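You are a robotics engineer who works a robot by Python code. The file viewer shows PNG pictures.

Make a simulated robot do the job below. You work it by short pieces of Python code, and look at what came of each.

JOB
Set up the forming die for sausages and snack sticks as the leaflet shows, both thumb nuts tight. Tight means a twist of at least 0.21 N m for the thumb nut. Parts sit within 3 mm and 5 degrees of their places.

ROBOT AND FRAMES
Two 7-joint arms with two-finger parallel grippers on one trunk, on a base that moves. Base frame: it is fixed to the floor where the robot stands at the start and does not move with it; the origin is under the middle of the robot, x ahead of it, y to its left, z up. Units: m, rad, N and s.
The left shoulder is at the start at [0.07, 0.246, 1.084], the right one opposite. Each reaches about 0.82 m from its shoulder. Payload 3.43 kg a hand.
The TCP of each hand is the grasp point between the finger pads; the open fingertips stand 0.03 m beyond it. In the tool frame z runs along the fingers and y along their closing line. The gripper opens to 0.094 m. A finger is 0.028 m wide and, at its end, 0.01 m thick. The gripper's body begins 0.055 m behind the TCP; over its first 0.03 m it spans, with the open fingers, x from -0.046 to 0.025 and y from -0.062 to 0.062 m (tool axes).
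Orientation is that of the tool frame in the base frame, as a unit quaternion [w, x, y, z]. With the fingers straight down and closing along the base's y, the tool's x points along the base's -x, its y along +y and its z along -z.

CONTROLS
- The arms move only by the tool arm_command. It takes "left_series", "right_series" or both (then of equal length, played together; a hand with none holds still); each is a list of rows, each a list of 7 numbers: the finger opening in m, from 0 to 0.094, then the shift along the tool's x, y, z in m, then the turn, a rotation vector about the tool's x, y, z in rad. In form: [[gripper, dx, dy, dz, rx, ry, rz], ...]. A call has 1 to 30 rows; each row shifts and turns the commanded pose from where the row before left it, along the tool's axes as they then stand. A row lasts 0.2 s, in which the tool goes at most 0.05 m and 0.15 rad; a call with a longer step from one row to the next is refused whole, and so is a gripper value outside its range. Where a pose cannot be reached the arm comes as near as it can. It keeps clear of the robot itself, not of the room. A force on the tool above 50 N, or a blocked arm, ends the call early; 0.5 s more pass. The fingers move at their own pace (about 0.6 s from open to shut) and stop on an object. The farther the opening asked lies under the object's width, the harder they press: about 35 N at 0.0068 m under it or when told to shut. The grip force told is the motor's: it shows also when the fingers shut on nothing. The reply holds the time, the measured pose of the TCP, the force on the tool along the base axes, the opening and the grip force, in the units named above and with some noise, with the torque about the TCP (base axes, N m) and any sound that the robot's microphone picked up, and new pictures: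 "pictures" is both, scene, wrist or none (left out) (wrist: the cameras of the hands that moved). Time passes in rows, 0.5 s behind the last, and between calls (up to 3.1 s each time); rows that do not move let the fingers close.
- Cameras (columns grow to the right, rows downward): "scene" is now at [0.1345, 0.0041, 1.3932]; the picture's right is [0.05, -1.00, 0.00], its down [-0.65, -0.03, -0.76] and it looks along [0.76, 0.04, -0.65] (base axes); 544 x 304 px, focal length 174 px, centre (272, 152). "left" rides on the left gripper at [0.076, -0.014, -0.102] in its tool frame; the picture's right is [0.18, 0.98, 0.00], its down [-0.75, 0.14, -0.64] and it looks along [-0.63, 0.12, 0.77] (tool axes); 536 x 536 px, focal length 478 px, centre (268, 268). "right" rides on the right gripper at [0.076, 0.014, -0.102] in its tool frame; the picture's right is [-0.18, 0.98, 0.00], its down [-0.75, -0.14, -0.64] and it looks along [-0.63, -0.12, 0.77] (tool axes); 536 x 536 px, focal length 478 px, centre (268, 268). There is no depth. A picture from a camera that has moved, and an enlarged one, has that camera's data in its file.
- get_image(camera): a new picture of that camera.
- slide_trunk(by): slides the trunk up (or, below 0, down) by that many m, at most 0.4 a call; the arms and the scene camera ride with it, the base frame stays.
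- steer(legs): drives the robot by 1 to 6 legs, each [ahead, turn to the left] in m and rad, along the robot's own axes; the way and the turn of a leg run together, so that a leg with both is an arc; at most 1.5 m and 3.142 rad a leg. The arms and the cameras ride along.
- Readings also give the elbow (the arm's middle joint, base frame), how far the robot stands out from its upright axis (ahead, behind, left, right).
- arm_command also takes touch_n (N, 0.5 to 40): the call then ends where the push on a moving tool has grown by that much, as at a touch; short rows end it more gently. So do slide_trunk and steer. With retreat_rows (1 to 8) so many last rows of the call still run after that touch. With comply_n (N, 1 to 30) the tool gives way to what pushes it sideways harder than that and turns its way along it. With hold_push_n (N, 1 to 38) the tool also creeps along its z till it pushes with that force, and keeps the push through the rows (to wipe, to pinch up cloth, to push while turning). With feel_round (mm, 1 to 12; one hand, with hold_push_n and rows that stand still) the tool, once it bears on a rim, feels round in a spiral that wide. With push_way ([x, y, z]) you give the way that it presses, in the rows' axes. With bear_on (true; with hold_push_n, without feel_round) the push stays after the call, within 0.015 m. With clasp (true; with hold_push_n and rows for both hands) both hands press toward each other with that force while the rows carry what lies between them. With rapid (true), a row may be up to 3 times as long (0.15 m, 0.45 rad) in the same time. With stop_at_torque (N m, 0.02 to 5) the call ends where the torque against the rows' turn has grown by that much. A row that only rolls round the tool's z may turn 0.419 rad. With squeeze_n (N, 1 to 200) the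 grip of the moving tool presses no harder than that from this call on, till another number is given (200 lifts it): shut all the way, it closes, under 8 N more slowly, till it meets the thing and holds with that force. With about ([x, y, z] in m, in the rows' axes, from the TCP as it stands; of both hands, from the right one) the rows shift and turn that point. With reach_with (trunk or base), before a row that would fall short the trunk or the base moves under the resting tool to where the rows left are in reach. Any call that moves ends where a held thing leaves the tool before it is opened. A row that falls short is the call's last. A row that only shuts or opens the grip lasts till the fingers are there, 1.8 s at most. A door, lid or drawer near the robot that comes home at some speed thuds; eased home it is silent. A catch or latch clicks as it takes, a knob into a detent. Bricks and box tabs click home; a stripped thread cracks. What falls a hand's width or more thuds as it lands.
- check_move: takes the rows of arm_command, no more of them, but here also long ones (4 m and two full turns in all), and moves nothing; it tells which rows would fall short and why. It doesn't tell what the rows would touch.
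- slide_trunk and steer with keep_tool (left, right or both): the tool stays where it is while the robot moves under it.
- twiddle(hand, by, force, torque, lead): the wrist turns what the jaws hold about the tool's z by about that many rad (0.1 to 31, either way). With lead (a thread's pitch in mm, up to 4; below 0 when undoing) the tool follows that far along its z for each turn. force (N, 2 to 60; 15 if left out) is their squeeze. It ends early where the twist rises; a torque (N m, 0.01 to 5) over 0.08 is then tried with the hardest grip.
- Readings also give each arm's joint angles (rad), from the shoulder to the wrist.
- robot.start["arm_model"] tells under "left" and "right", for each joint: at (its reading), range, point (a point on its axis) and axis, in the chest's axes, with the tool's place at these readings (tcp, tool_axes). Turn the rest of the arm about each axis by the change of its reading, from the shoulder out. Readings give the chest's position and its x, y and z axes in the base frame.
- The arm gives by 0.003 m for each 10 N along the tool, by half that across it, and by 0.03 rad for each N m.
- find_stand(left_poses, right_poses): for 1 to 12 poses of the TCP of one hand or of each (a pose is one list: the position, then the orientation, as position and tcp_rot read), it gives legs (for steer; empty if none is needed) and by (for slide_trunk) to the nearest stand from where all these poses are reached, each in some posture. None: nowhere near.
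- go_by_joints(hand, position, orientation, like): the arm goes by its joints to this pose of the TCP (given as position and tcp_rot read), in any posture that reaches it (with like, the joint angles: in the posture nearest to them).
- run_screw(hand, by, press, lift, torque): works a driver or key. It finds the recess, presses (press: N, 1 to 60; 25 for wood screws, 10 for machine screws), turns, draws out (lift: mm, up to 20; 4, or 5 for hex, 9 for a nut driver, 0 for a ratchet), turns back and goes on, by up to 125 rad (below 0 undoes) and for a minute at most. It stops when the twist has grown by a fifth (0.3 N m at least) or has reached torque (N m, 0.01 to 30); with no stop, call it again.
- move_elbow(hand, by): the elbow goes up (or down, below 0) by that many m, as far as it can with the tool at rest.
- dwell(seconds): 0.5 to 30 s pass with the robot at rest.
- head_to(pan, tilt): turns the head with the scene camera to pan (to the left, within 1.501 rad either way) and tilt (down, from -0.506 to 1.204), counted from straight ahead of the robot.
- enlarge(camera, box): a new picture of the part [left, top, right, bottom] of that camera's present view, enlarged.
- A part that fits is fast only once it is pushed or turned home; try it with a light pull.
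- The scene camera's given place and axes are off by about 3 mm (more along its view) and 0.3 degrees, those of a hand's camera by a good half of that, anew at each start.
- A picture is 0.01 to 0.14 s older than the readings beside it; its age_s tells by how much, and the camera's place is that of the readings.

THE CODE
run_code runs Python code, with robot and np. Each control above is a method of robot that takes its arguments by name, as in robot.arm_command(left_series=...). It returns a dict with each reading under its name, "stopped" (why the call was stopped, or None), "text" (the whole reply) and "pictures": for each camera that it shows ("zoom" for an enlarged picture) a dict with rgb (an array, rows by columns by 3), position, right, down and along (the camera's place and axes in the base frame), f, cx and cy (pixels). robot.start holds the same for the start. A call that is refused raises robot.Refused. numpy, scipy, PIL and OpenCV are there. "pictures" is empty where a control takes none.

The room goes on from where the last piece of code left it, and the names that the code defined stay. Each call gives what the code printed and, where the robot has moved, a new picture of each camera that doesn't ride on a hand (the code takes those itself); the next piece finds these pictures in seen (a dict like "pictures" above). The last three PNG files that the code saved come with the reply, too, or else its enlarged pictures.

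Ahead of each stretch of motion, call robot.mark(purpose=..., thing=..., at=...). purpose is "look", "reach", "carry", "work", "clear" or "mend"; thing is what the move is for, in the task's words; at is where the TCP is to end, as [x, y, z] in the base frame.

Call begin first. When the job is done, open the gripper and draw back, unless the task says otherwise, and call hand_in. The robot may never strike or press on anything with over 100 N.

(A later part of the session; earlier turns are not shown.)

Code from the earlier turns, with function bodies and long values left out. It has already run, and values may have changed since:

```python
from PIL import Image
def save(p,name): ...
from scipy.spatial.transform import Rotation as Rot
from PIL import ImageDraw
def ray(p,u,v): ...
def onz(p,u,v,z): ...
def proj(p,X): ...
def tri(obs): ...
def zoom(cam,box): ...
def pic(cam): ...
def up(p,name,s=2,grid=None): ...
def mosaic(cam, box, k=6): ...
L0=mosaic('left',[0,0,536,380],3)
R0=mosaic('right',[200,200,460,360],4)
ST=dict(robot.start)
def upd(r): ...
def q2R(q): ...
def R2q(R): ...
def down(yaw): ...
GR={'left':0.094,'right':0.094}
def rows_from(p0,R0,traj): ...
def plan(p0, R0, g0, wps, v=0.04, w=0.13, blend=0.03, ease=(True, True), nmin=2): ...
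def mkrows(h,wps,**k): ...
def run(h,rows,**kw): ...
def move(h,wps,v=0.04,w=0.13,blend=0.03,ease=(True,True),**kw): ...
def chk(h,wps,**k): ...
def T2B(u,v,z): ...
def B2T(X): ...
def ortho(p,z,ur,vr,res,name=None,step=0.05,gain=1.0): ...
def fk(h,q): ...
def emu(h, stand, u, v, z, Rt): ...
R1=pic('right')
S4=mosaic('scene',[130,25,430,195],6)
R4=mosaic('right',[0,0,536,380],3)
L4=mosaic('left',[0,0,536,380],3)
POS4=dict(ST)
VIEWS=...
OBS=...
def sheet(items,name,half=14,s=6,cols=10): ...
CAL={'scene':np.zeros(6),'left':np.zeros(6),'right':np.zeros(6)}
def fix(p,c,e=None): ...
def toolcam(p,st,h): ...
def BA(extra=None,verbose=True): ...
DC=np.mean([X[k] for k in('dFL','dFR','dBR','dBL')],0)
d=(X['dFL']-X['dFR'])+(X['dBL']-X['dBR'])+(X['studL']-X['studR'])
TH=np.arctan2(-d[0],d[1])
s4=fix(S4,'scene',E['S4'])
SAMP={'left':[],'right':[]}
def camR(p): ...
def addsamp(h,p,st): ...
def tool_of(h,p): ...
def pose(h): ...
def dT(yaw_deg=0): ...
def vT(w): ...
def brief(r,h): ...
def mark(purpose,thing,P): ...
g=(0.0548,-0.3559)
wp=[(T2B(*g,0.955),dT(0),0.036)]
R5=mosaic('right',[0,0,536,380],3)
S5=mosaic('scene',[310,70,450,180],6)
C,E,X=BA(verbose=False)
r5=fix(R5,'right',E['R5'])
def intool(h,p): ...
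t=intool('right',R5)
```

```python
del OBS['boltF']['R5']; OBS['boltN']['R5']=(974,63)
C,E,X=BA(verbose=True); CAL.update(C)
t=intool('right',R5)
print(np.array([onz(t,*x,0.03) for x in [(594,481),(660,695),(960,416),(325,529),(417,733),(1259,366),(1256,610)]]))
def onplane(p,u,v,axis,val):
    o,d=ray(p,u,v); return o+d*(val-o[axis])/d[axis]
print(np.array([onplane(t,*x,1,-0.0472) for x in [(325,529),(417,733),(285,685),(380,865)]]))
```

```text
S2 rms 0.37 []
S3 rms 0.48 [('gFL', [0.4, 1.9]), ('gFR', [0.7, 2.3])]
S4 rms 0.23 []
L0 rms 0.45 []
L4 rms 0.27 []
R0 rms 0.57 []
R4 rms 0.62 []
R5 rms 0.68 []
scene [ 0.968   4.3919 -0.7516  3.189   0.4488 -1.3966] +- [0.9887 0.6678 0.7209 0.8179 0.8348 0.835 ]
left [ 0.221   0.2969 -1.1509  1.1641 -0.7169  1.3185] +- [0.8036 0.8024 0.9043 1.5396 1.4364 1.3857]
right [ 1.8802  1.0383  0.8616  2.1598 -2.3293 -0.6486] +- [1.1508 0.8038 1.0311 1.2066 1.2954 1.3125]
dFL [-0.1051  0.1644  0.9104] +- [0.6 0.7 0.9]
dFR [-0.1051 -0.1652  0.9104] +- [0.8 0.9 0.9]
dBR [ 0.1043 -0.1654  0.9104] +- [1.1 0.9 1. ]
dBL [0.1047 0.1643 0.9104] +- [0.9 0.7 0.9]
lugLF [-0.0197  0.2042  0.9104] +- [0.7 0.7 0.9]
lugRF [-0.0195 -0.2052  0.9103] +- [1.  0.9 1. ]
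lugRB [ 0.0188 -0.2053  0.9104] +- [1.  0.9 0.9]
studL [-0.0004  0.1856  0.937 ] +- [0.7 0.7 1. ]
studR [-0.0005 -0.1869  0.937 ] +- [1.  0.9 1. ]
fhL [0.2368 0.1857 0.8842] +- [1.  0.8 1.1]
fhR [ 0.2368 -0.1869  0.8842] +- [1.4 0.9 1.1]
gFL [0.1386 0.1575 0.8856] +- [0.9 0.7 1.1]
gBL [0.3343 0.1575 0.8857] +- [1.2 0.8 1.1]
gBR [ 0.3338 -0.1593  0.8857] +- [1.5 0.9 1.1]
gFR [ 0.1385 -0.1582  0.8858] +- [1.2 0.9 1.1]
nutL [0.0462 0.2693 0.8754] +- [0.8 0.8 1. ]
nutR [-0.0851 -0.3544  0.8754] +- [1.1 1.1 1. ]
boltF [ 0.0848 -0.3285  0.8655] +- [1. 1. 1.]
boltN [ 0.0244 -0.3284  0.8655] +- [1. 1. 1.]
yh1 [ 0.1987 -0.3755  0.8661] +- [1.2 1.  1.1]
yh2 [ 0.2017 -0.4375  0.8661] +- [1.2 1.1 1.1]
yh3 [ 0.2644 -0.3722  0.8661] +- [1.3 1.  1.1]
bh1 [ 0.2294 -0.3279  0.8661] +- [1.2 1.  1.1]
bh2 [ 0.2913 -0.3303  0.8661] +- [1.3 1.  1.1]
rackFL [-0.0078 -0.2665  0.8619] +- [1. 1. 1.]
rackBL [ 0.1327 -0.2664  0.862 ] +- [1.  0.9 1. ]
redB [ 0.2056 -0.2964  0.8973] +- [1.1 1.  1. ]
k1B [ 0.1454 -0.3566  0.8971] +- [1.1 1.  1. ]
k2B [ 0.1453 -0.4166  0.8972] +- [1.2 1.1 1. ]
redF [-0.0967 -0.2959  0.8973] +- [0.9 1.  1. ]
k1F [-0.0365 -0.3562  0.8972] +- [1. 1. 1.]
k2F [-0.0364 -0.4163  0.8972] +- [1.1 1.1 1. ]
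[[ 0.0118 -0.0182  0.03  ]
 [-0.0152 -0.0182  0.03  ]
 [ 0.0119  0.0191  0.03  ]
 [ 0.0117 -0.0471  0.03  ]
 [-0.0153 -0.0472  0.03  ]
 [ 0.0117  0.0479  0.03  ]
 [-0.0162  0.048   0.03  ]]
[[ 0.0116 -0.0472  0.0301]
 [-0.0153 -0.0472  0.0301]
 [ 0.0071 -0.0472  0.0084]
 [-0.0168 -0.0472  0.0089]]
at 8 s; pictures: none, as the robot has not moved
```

```python
def retable():
    global DC,TH
    DC=np.mean([X[k] for k in('dFL','dFR','dBR','dBL')],0)
    d=(X['dFL']-X['dFR'])+(X['dBL']-X['dBR'])+(X['studL']-X['studR']); TH=np.arctan2(-d[0],d[1]); print(DC,np.degrees(TH))
retable()
g=B2T((X['k1B']+X['k1F'])/2); print(g)
rows=mkrows('right',[(T2B(g[0],g[1],0.9015),dT(0))],v=0.02)
rows+=[[0.036,0,0,0,0,0,0],[0.0,0,0,0,0,0,0]]
r=run('right',rows)
R6=mosaic('right',[0,0,536,380],3); addsamp('right',R6,ST)
Image.fromarray(np.clip(R6['rgb']*1.8,0,255).astype(np.uint8)).save('a.png')
S6=mosaic('scene',[310,70,450,180],6); save(S6,'b.png')
```

```text
[0.5881 0.2223 0.9104] 20.237721291005496
[ 0.0549 -0.3559  0.8972]
right t 10.3 uvz [ 0.0548 -0.3552  0.9015] read [ 0.0557 -0.3545  0.9   ] yaw 0.11 z [0.0038 0.0039] w 0.0089 gf 35.2 F [-0.1 -0.2  0.6] M [-0.01  0.01 -0.02] q [2.155, 1.248, 0.953, 2.087, -0.918, -1.716, 1.292] elbow [-0.2  -0.57  1.13] stopped None
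    ['left_mean force: [0.01, 0.21, -0.03]', 'right_mean force: [-0.01, 0.08, -0.1]', "right joints allow a turn about the tool's z of: [3.316, -4.363]"]
at 10 s; pictures: scene, a.png, b.png
```

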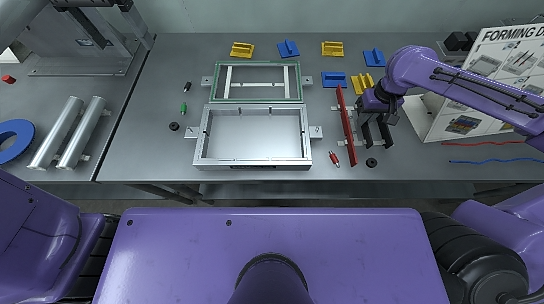

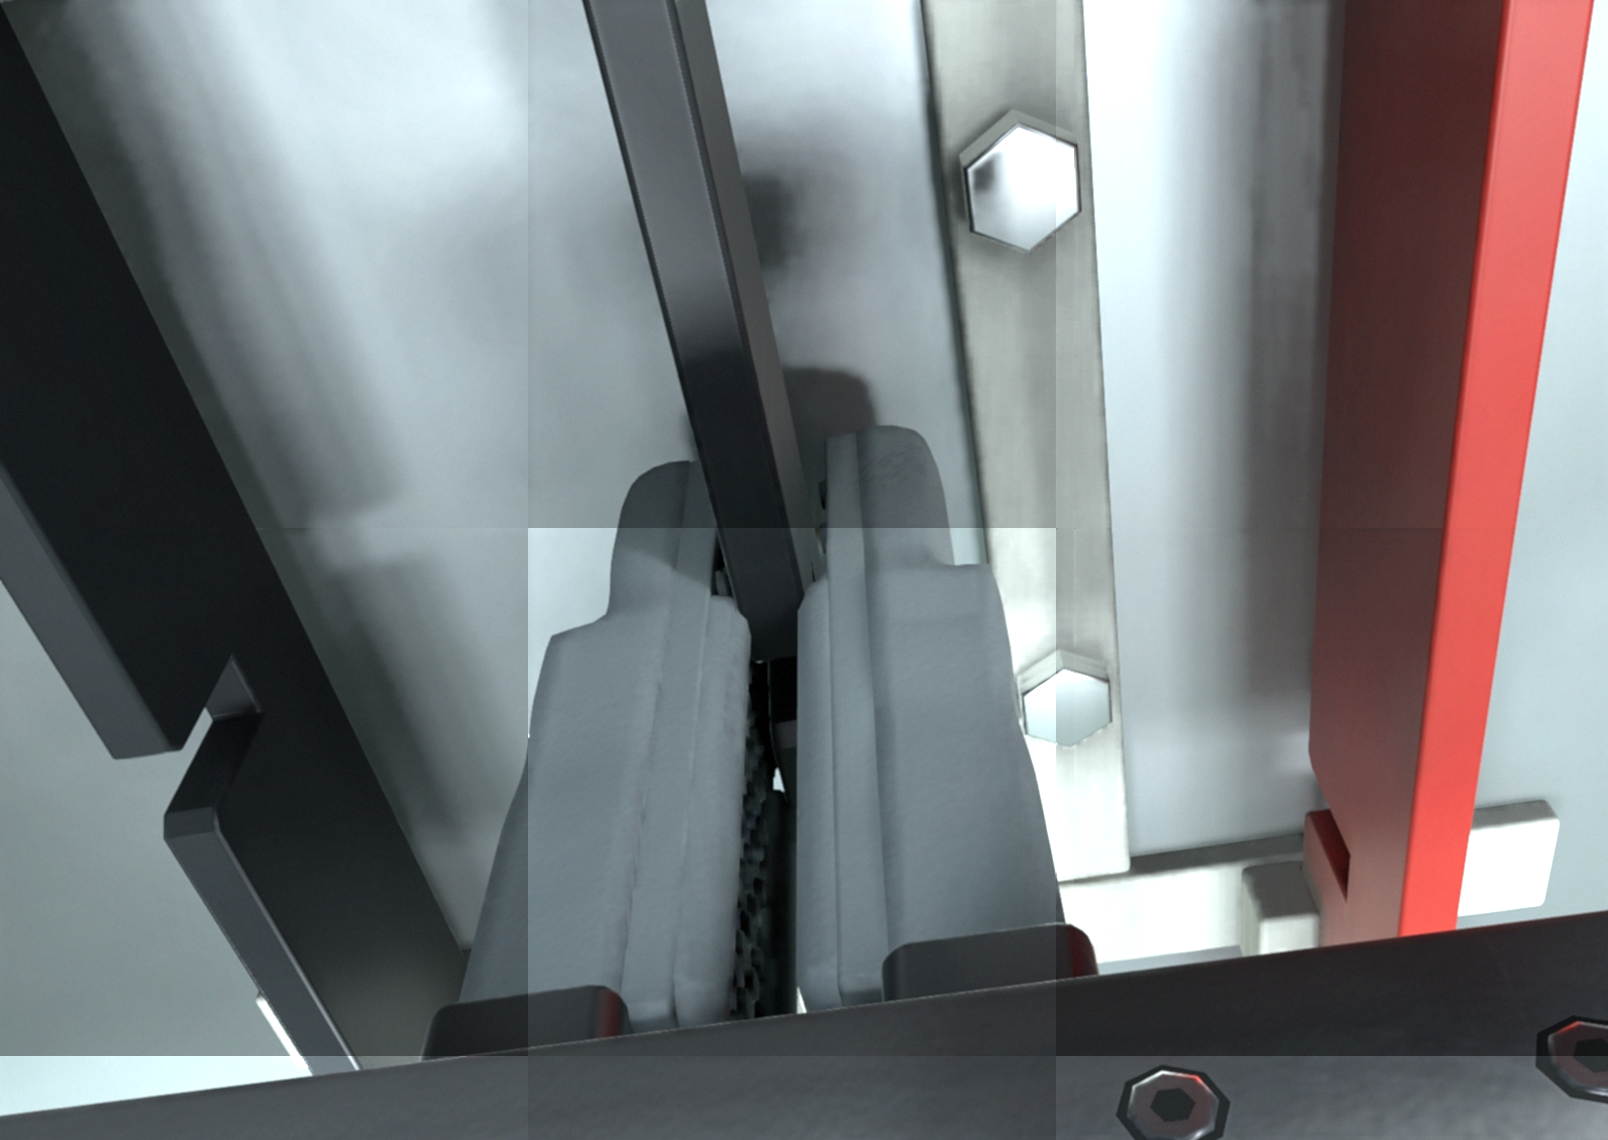

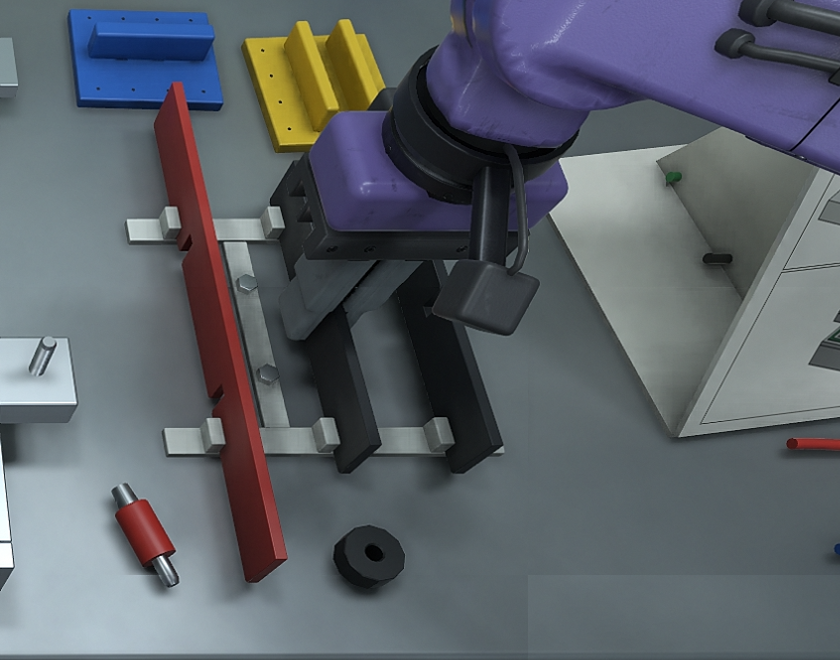

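```python
def gam(p,name,g=0.55,s=1):
    im=(255*(np.asarray(p['rgb'])/255.0)**g).astype(np.uint8); I=Image.fromarray(im)
    if s!=1: I=I.resize((int(I.width*s),int(I.height*s)),Image.BICUBIC)
    I.save(name)
z=zoom('right',[180,130,330,280]); gam(z,'a.png',0.5,2)
z=zoom('left',[0,100,220,320]); gam(z,'b.png',0.5,2)
z=zoom('scene',[350,105,395,135]); gam(z,'c.png',0.5,2)
```

```text
at 10 s; pictures: a.png, b.png, c.png
```

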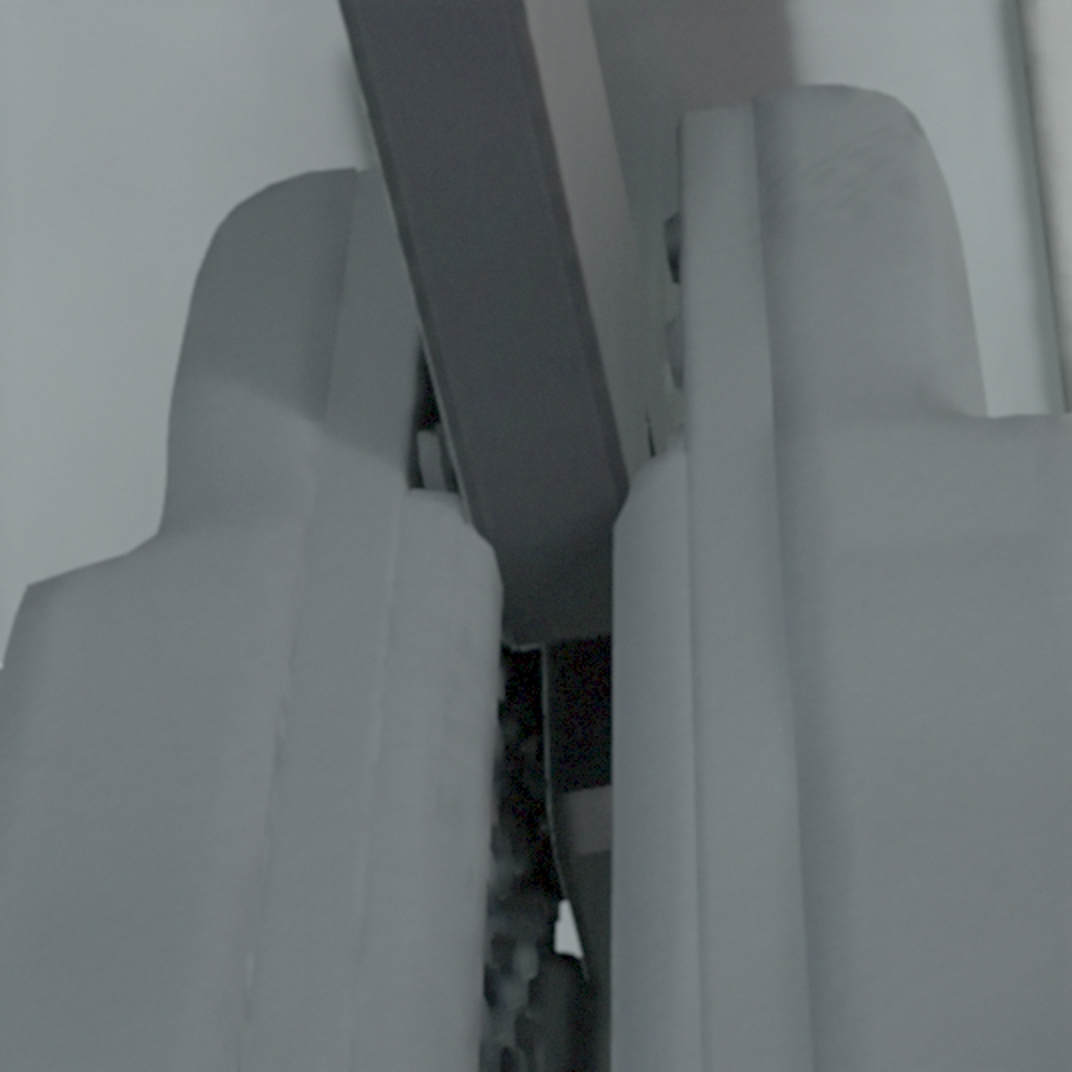

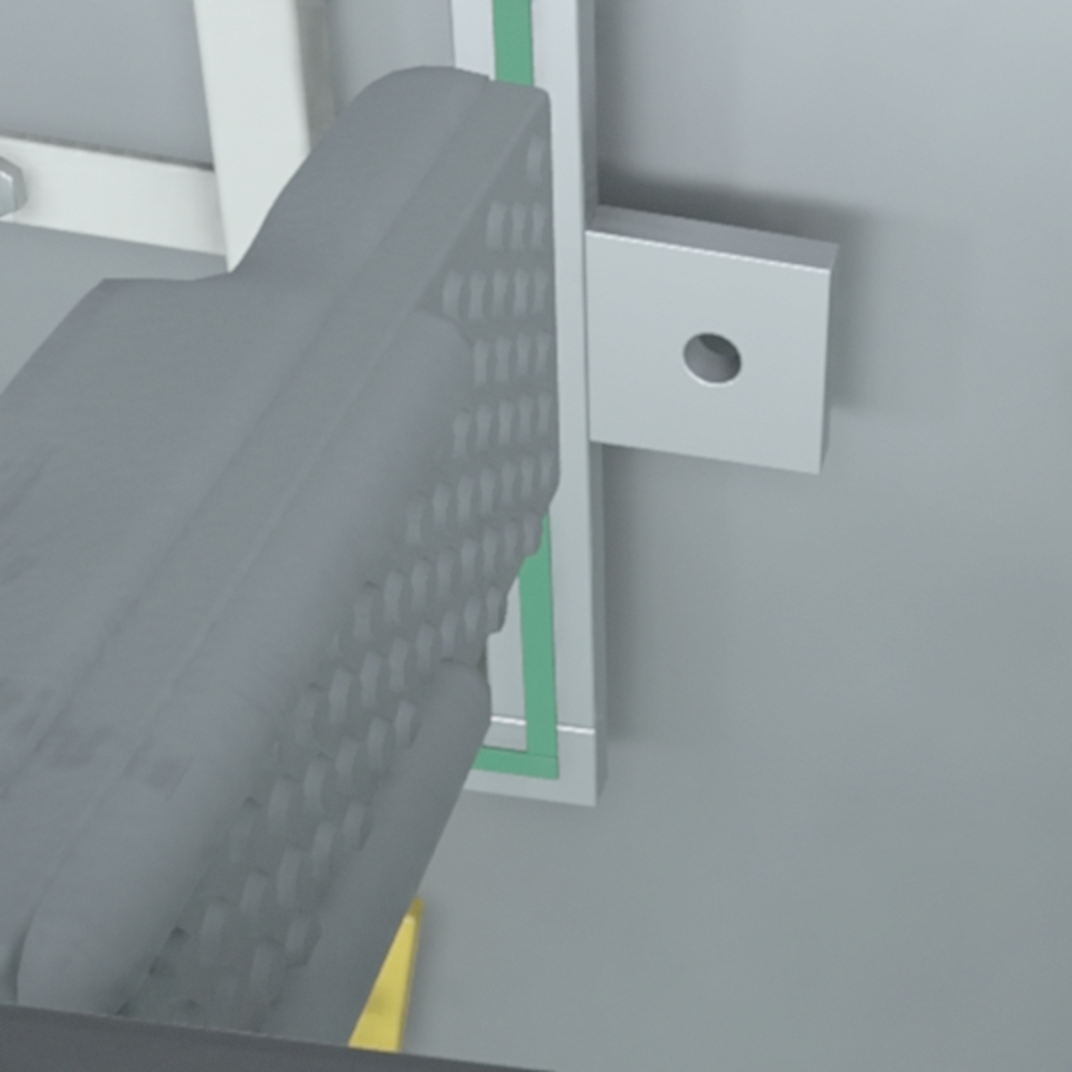

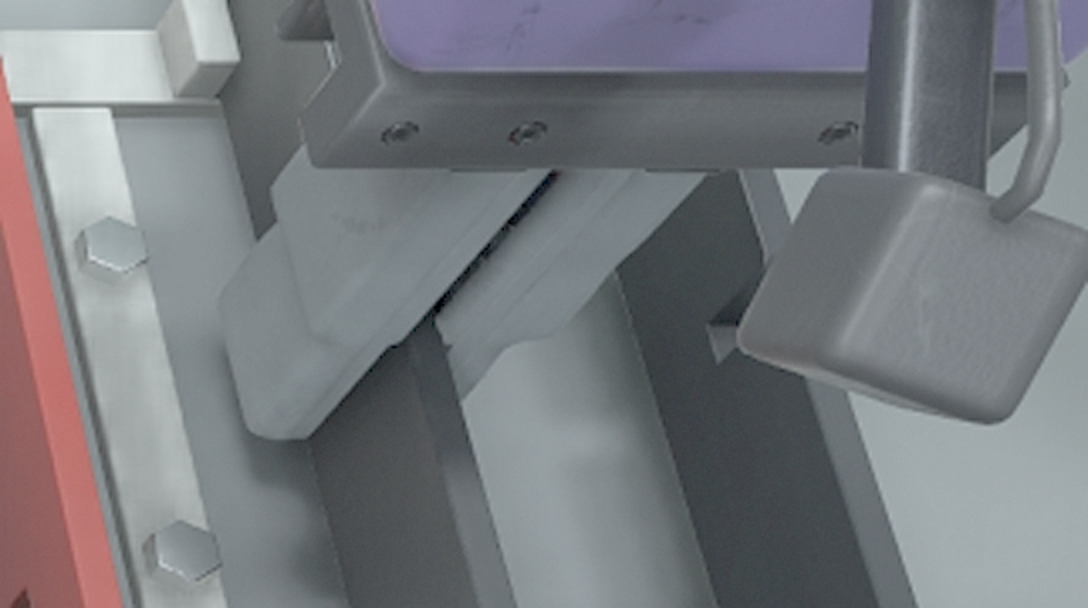

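```python
mark('mend','black divider',T2B(g[0],g[1],0.9085))
p0,R0_=pose('right')
rows=[[0.016,0,0,0,0,0,0]]+rows_from(p0,R0_,[(0.016,T2B(g[0],g[1],0.9085),dT(0))])+[[0.016,0,0,0,0,0,0],[0.0,0,0,0,0,0,0]]
r=run('right',rows)
R7=mosaic('right',[0,0,536,380],3); addsamp('right',R7,ST); gam(R7,'a.png')
```

```text
right t 11.9 uvz [ 0.0556 -0.3561  0.9084] read [ 0.0563 -0.355   0.9093] yaw -0.45 z [ 0.0012 -0.0042] w 0.0054 gf 34.8 F [ 0.1 -1.   0.6] M [-0.01 -0.08  0.01] q [2.178, 1.244, 0.951, 2.089, -0.897, -1.742, 1.314] elbow [-0.21 -0.57  1.14] stopped None
    ['left_mean force: [-0.35, -0.14, 0.05]', 'right_mean force: [-0.07, -0.01, 0.18]', "right joints allow a turn about the tool's z of: [3.316, -4.363]"]
at 12 s; pictures: scene, a.png
```

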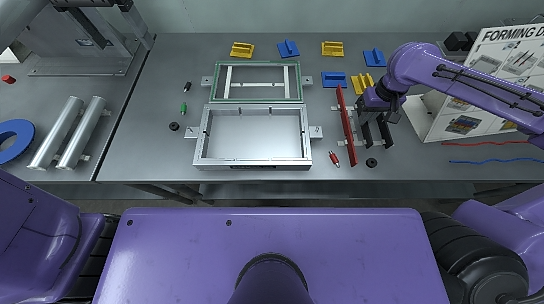

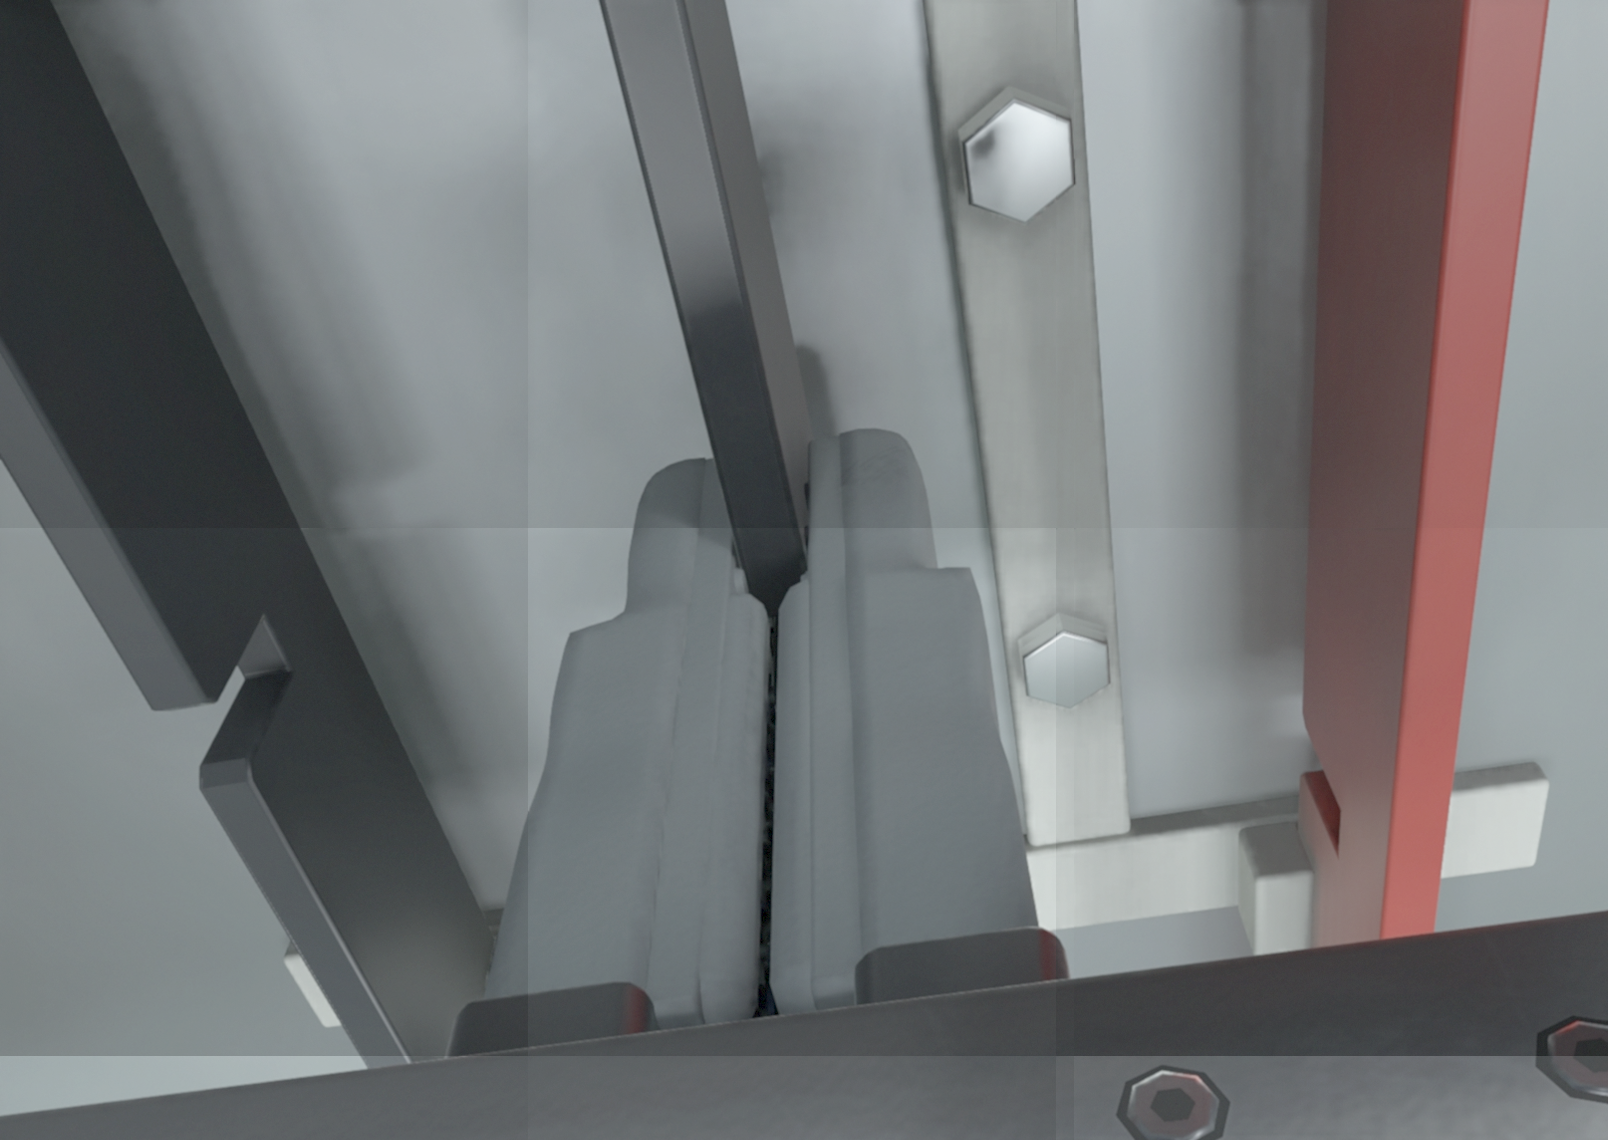

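```python
for nm,p,o in [('R6',R6,{'boltN':(1023,187),'boltF':(1067,708),'rackBL':(1545,905)}),('R7',R7,{'boltN':(1019,161),'boltF':(1066,670),'rackBL':(1537,864)})]:
    q=fix(p,'right')
    for k,uv in o.items():
        print(nm,k,(B2T(onz(q,*uv,X[k][2]))-B2T(X[k]))*1000); OBS[k][nm]=uv
    VIEWS[nm]=('right',p)
for p in (S4,S5,S6,pic('scene')): print(p['position'],p['along'],p['right'])
p,R,pts=fk('right',ST['right_joint angles']); A=np.array(ST['chest axes']).T
print(B2T(A@p+ST['chest position']),vT(A@R[:,2]),vT(A@R[:,1]))
for q in ([2.3, 1.225, 0.953, 2.068, -0.738, -1.866, 1.349],[2.155, 1.248, 0.953, 2.087, -0.918, -1.716, 1.292]):
    p,R,pts=fk('right',q); print(B2T(A@p+ST['chest position']),vT(A@R[:,2]),vT(A@R[:,1]))
```

```text
R6 boltN [-0.4564  0.3846  0.    ]
R6 boltF [-0.1453  0.4618  0.    ]
R6 rackBL [0.6845 1.1618 0.    ]
R7 boltN [ 0.1137 -0.191   0.    ]
R7 boltF [ 0.0684 -0.2667  0.    ]
R7 rackBL [0.3017 0.1294 0.    ]
[0.356  0.0807 1.3611] [ 0.3854  0.1405 -0.912 ] [ 0.3417 -0.9398 -0.0003]
[0.3565 0.0812 1.3604] [ 0.3851  0.1401 -0.9122] [ 0.3417 -0.9398 -0.0001]
[0.3565 0.0812 1.3614] [ 0.3851  0.1401 -0.9122] [ 0.3417 -0.9398 -0.0001]
[0.3567 0.0812 1.3614] [ 0.385   0.1401 -0.9122] [ 0.3417 -0.9398 -0.0001]
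[ 0.0558 -0.356   0.9098] [ 0.0026 -0.0034 -1.    ] [ 0.0065  1.     -0.0034]
[ 0.0549 -0.3554  0.9567] [-0.005  -0.0037 -1.    ] [-0.0025  1.     -0.0037]
[ 0.0563 -0.3558  0.902 ] [ 0.0024  0.0062 -1.    ] [-0.0003  1.      0.0063]
at 12 s; pictures: none, as the robot has not moved
```

```python
p0,Rg=pose('right'); t0=B2T(p0)
Rp=Rot.from_rotvec(Rot.from_euler('z',TH).apply([0,-0.0012,0]))*dT(0)
print(vT(Rp.apply([0,0,1])))
mark('carry','black divider',T2B(0.0007,0.049,0.921))
r=move('right',[(T2B(t0[0],t0[1],1.0),Rp),(T2B(0.0007,0.049,1.0),),(T2B(0.0007,0.049,0.962),)],v=0.035,blend=0.035)
R8=mosaic('right',[0,0,536,380],3); addsamp('right',R8,ST); gam(R8,'a.png',0.8)
S8=mosaic('scene',[180,80,320,180],6); up(S8,'b.png',2)
```

```text
[ 0.0012 -0.     -1.    ]
right t 16.1 uvz [-0.0014  0.0489  0.9615] read [-0.0009  0.049   0.9637] yaw 0.16 z [-0.0033 -0.0015] w 0.0055 gf 35.6 F [ 0.4 -0.5 -0.6] M [-0.01  0.   -0.02] q [2.187, -0.01, 1.241, 1.649, -0.513, -1.485, 1.873] elbow [-0.06 -0.27  1.24] stopped None
    ["right joints allow a turn about the tool's z of: [1.571, -5.76]"]
at 16 s; pictures: scene, a.png, b.png
```

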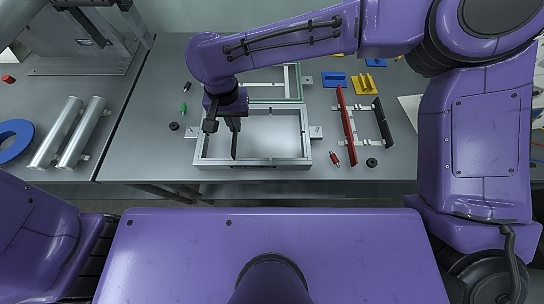

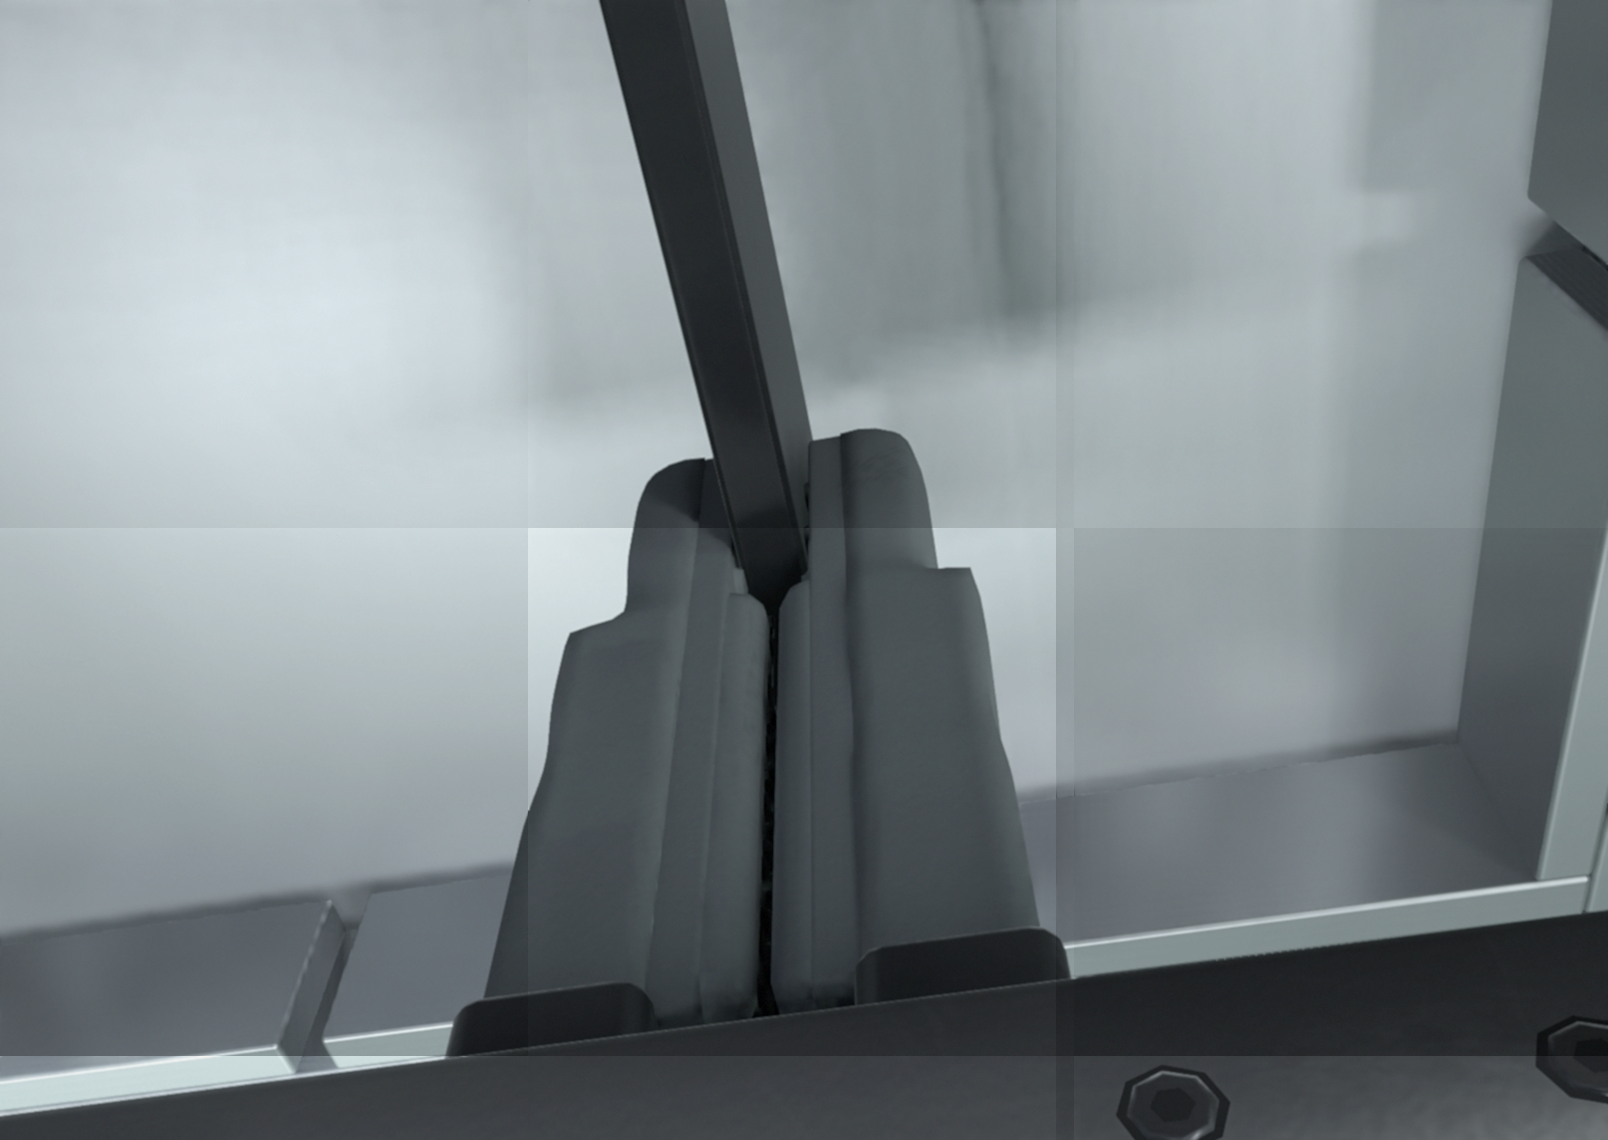

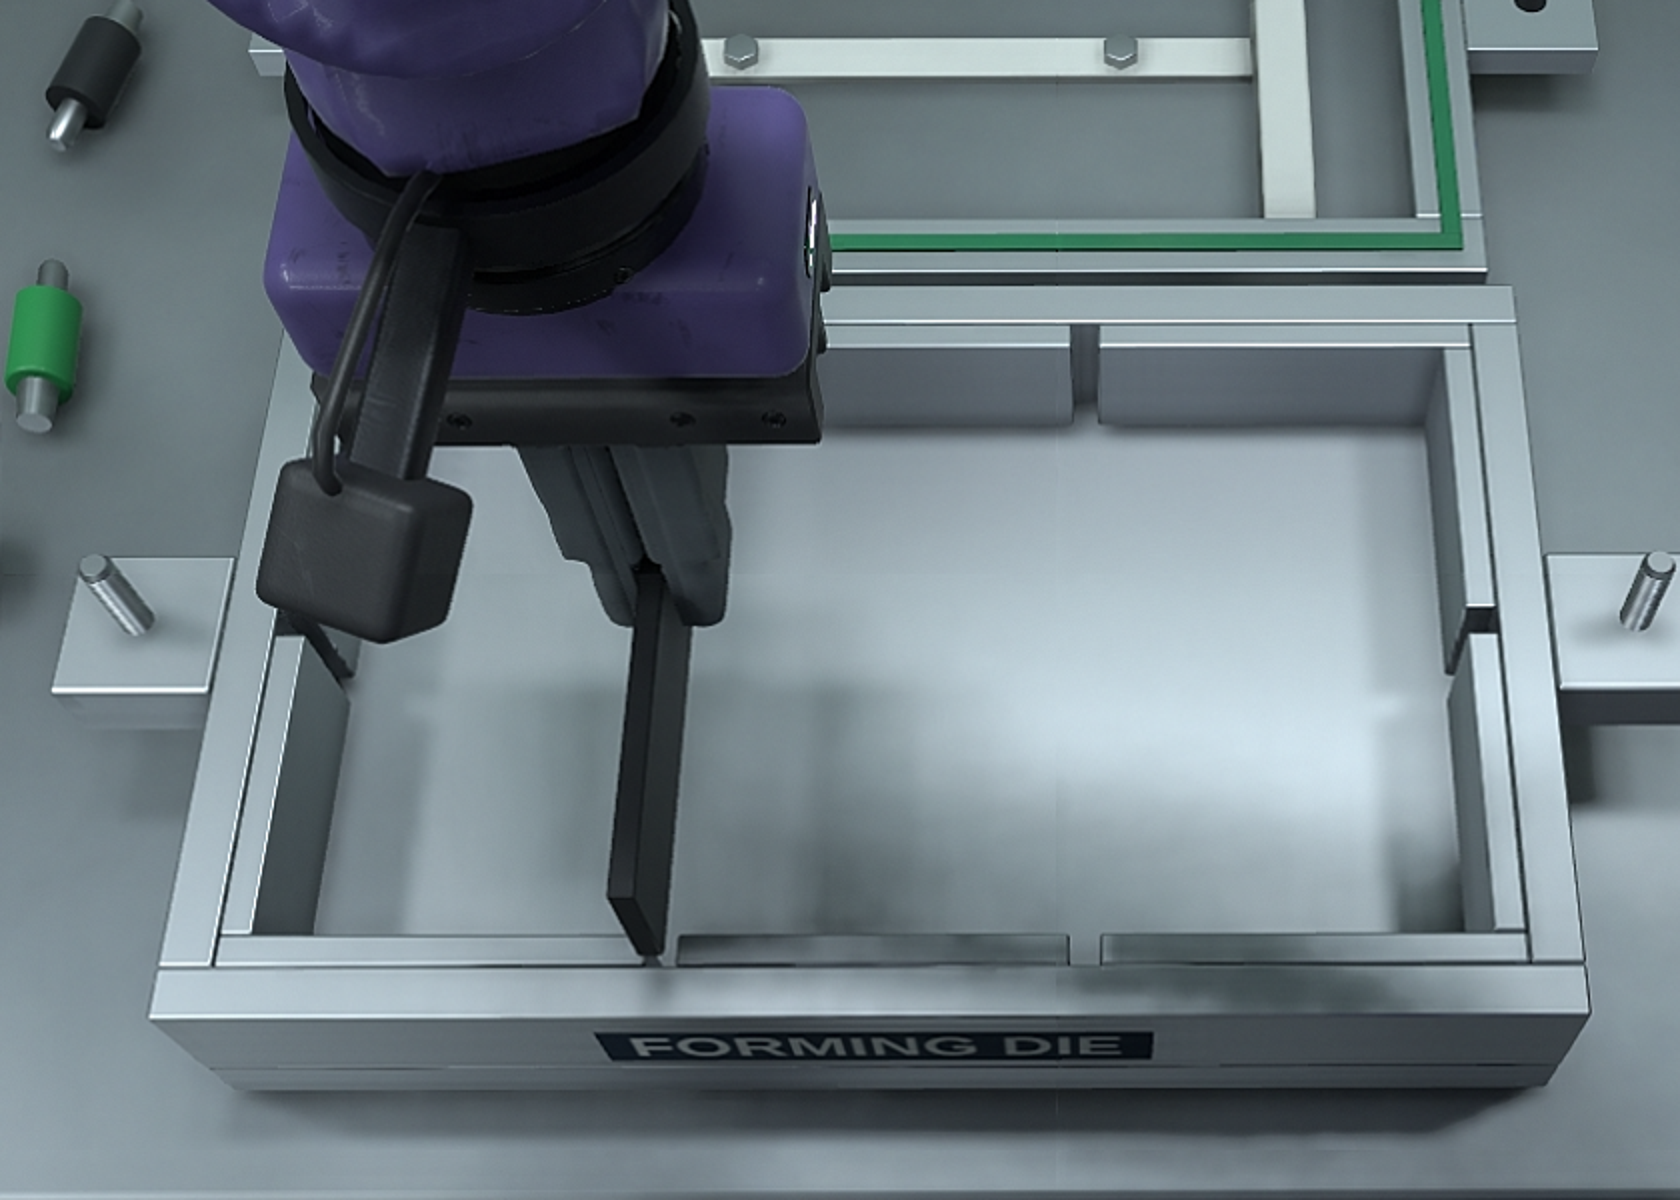

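```python
def overlay(p,polys,name,box=None,s=3,g=0.7):
    im=(255*(np.asarray(p['rgb'])/255.0)**g).astype(np.uint8)
    if box is None: box=(0,0,im.shape[1],im.shape[0])
    I=Image.fromarray(im).crop(box); I=I.resize((int(I.width*s),int(I.height*s)),Image.BICUBIC); d=ImageDraw.Draw(I)
    for col,P in polys:
        uv=(proj(p,np.array(P))-np.array(box[:2]))*s
        d.line([tuple(x) for x in uv],fill=col,width=1)
    if name: I.save(name)
    return I
def rect(u0,u1,v0,v1,z): return [T2B(u0,v0,z),T2B(u1,v0,z),T2B(u1,v1,z),T2B(u0,v1,z),T2B(u0,v0,z)]
ZD=DC[2]
def diepolys(): return [((255,255,0),rect(-.1048,.1048,-.1648,.1648,ZD))]+[((255,255,0),rect(-.0922,.0922,v-.0037,v+.0037,ZD)) for v in(-.049,.049)]+[((255,255,0),rect(-.0037,.0037,-.1522,.1522,ZD)),((255,255,0),rect(-.0843,.0843,-.1443,.1443,ZD))]
s8=fix(S8,'scene')
print('front top',B2T(onz(s8,311,448.5,0.9507)))
for k,uv in [('dFL',(74.5,509.5)),('dFR',(795,507)),('dBR',(756,142.5))]: print(k,B2T(onz(s8,*uv,ZD)))
P,R=pose('right')
def boxpolys(P,R,x0,x1,y0,y1,z0,z1,col=(0,255,255)):
    return [(col,[P+R.apply(c) for c in [(x0,y0,z),(x1,y0,z),(x1,y1,z),(x0,y1,z),(x0,y0,z)]]) for z in(z0,z1)]
bp=boxpolys(P,R,-.091+.0007,.091+.0007,-.003,.003,0.0112,0.0472)
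overlay(s8,diepolys()+bp,'a.png',(270,400,390,500),10)
overlay(fix(R8,'right'),diepolys()+bp,'b.png',None,1)
```

```text
front top [-0.0926  0.0493  0.9507]
dFL [-0.1051  0.1646  0.9104]
dFR [-0.1049 -0.1651  0.9104]
dBR [ 0.1049 -0.1649  0.9104]
at 16 s; pictures: a.png, b.png
```

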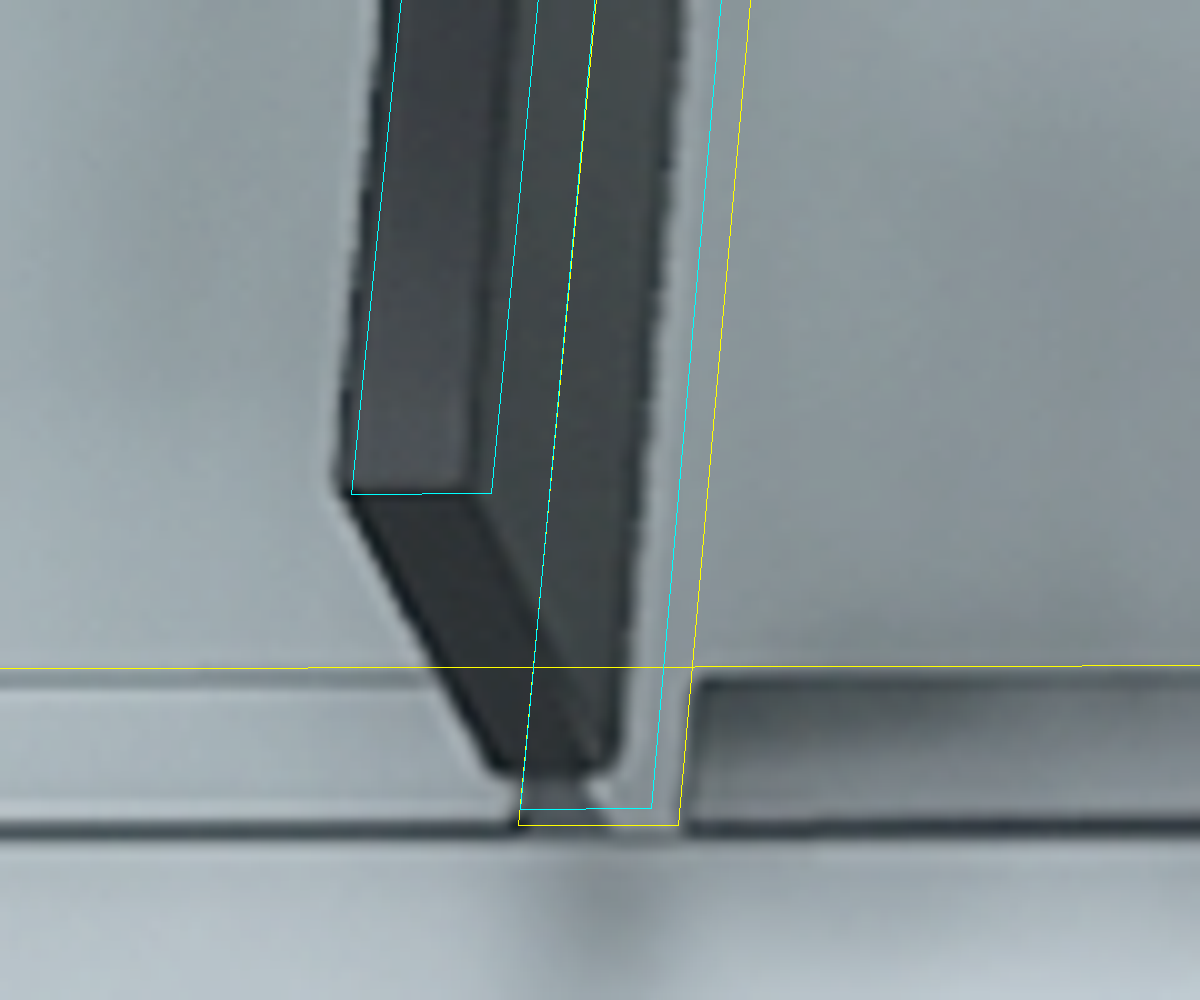

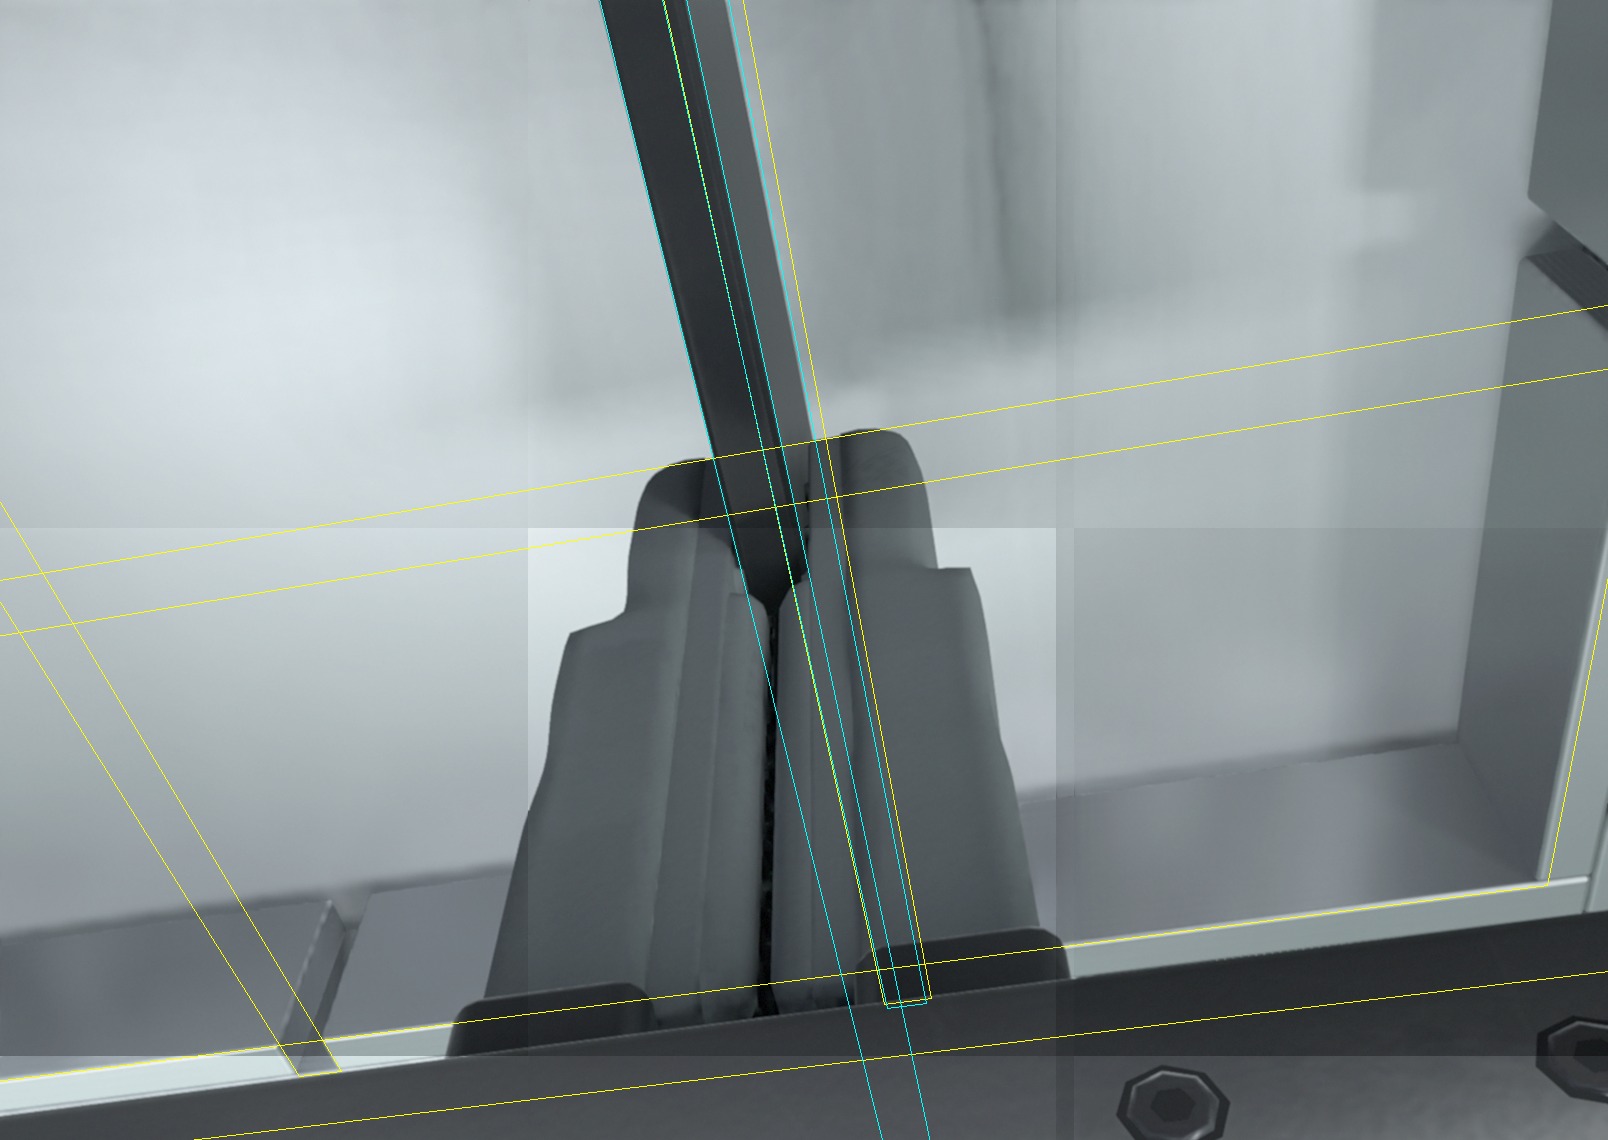

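```python
def rel(h,d,n=1,g=None,yaw=0,tilt=(0,0)):
    # shift d (table axes) in n rows, optional small turn
    p0,R0=pose(h); dB=Rot.from_euler('z',TH).apply(d)
    w=Rot.from_euler('z',TH).apply([tilt[1],-tilt[0],np.radians(yaw)])
    g=GR[h] if g is None else g
    return rows_from(p0,R0,[(g,p0+dB*(i+1)/n,Rot.from_rotvec(w*(i+1)/n)*R0) for i in range(n)])
r=run('right',rel('right',[0.0019,-0.0005,-0.002]))
t=B2T(pose('right')[0]); print(t)
if abs(t[0]-0.0006)<0.0008 and abs(t[1]-0.0484)<0.0005:
    r=run('right',rel('right',[0,0,0.9195-t[2]],n=10),touch_n=4)
S9=mosaic('scene',[180,80,320,180],6); up(S9,'b.png',2)
```

```text
right t 16.8 uvz [0.0008 0.0486 0.9606] read [0.0008 0.0487 0.9606] yaw 0.03 z [-0.0046 -0.0021] w 0.0055 gf 35.0 F [ 0.  -0.5 -1.1] M [-0.02 -0.03  0.01] q [2.182, -0.01, 1.236, 1.648, -0.518, -1.482, 1.868] elbow [-0.06 -0.27  1.24] stopped None
    ["right joints allow a turn about the tool's z of: [1.571, -5.76]"]
[0.0008 0.0486 0.9606]
right t 19.6 uvz [0.0011 0.0494 0.9215] read [0.0011 0.0487 0.9226] yaw 0.05 z [-0.004  -0.0025] w 0.0055 gf 34.9 F [ 0.3 -1.1 -1.3] M [-0.    0.02 -0.03] q [2.119, -0.035, 1.19, 1.662, -0.614, -1.396, 1.866] elbow [-0.05 -0.26  1.23] stopped stopped in row 10 (right hand): the force on the tool changed by as much as was asked; the commanded pose now lies on the row's line, as far along as the tool got
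    ["right joints allow a turn about the tool's z of: [1.571, -5.76]", "stopped in row 10 (right hand): the force on the tool changed by as much as was asked; the commanded pose now lies on the row's line, as far along as the tool got"]
at 20 s; pictures: scene, b.png
```

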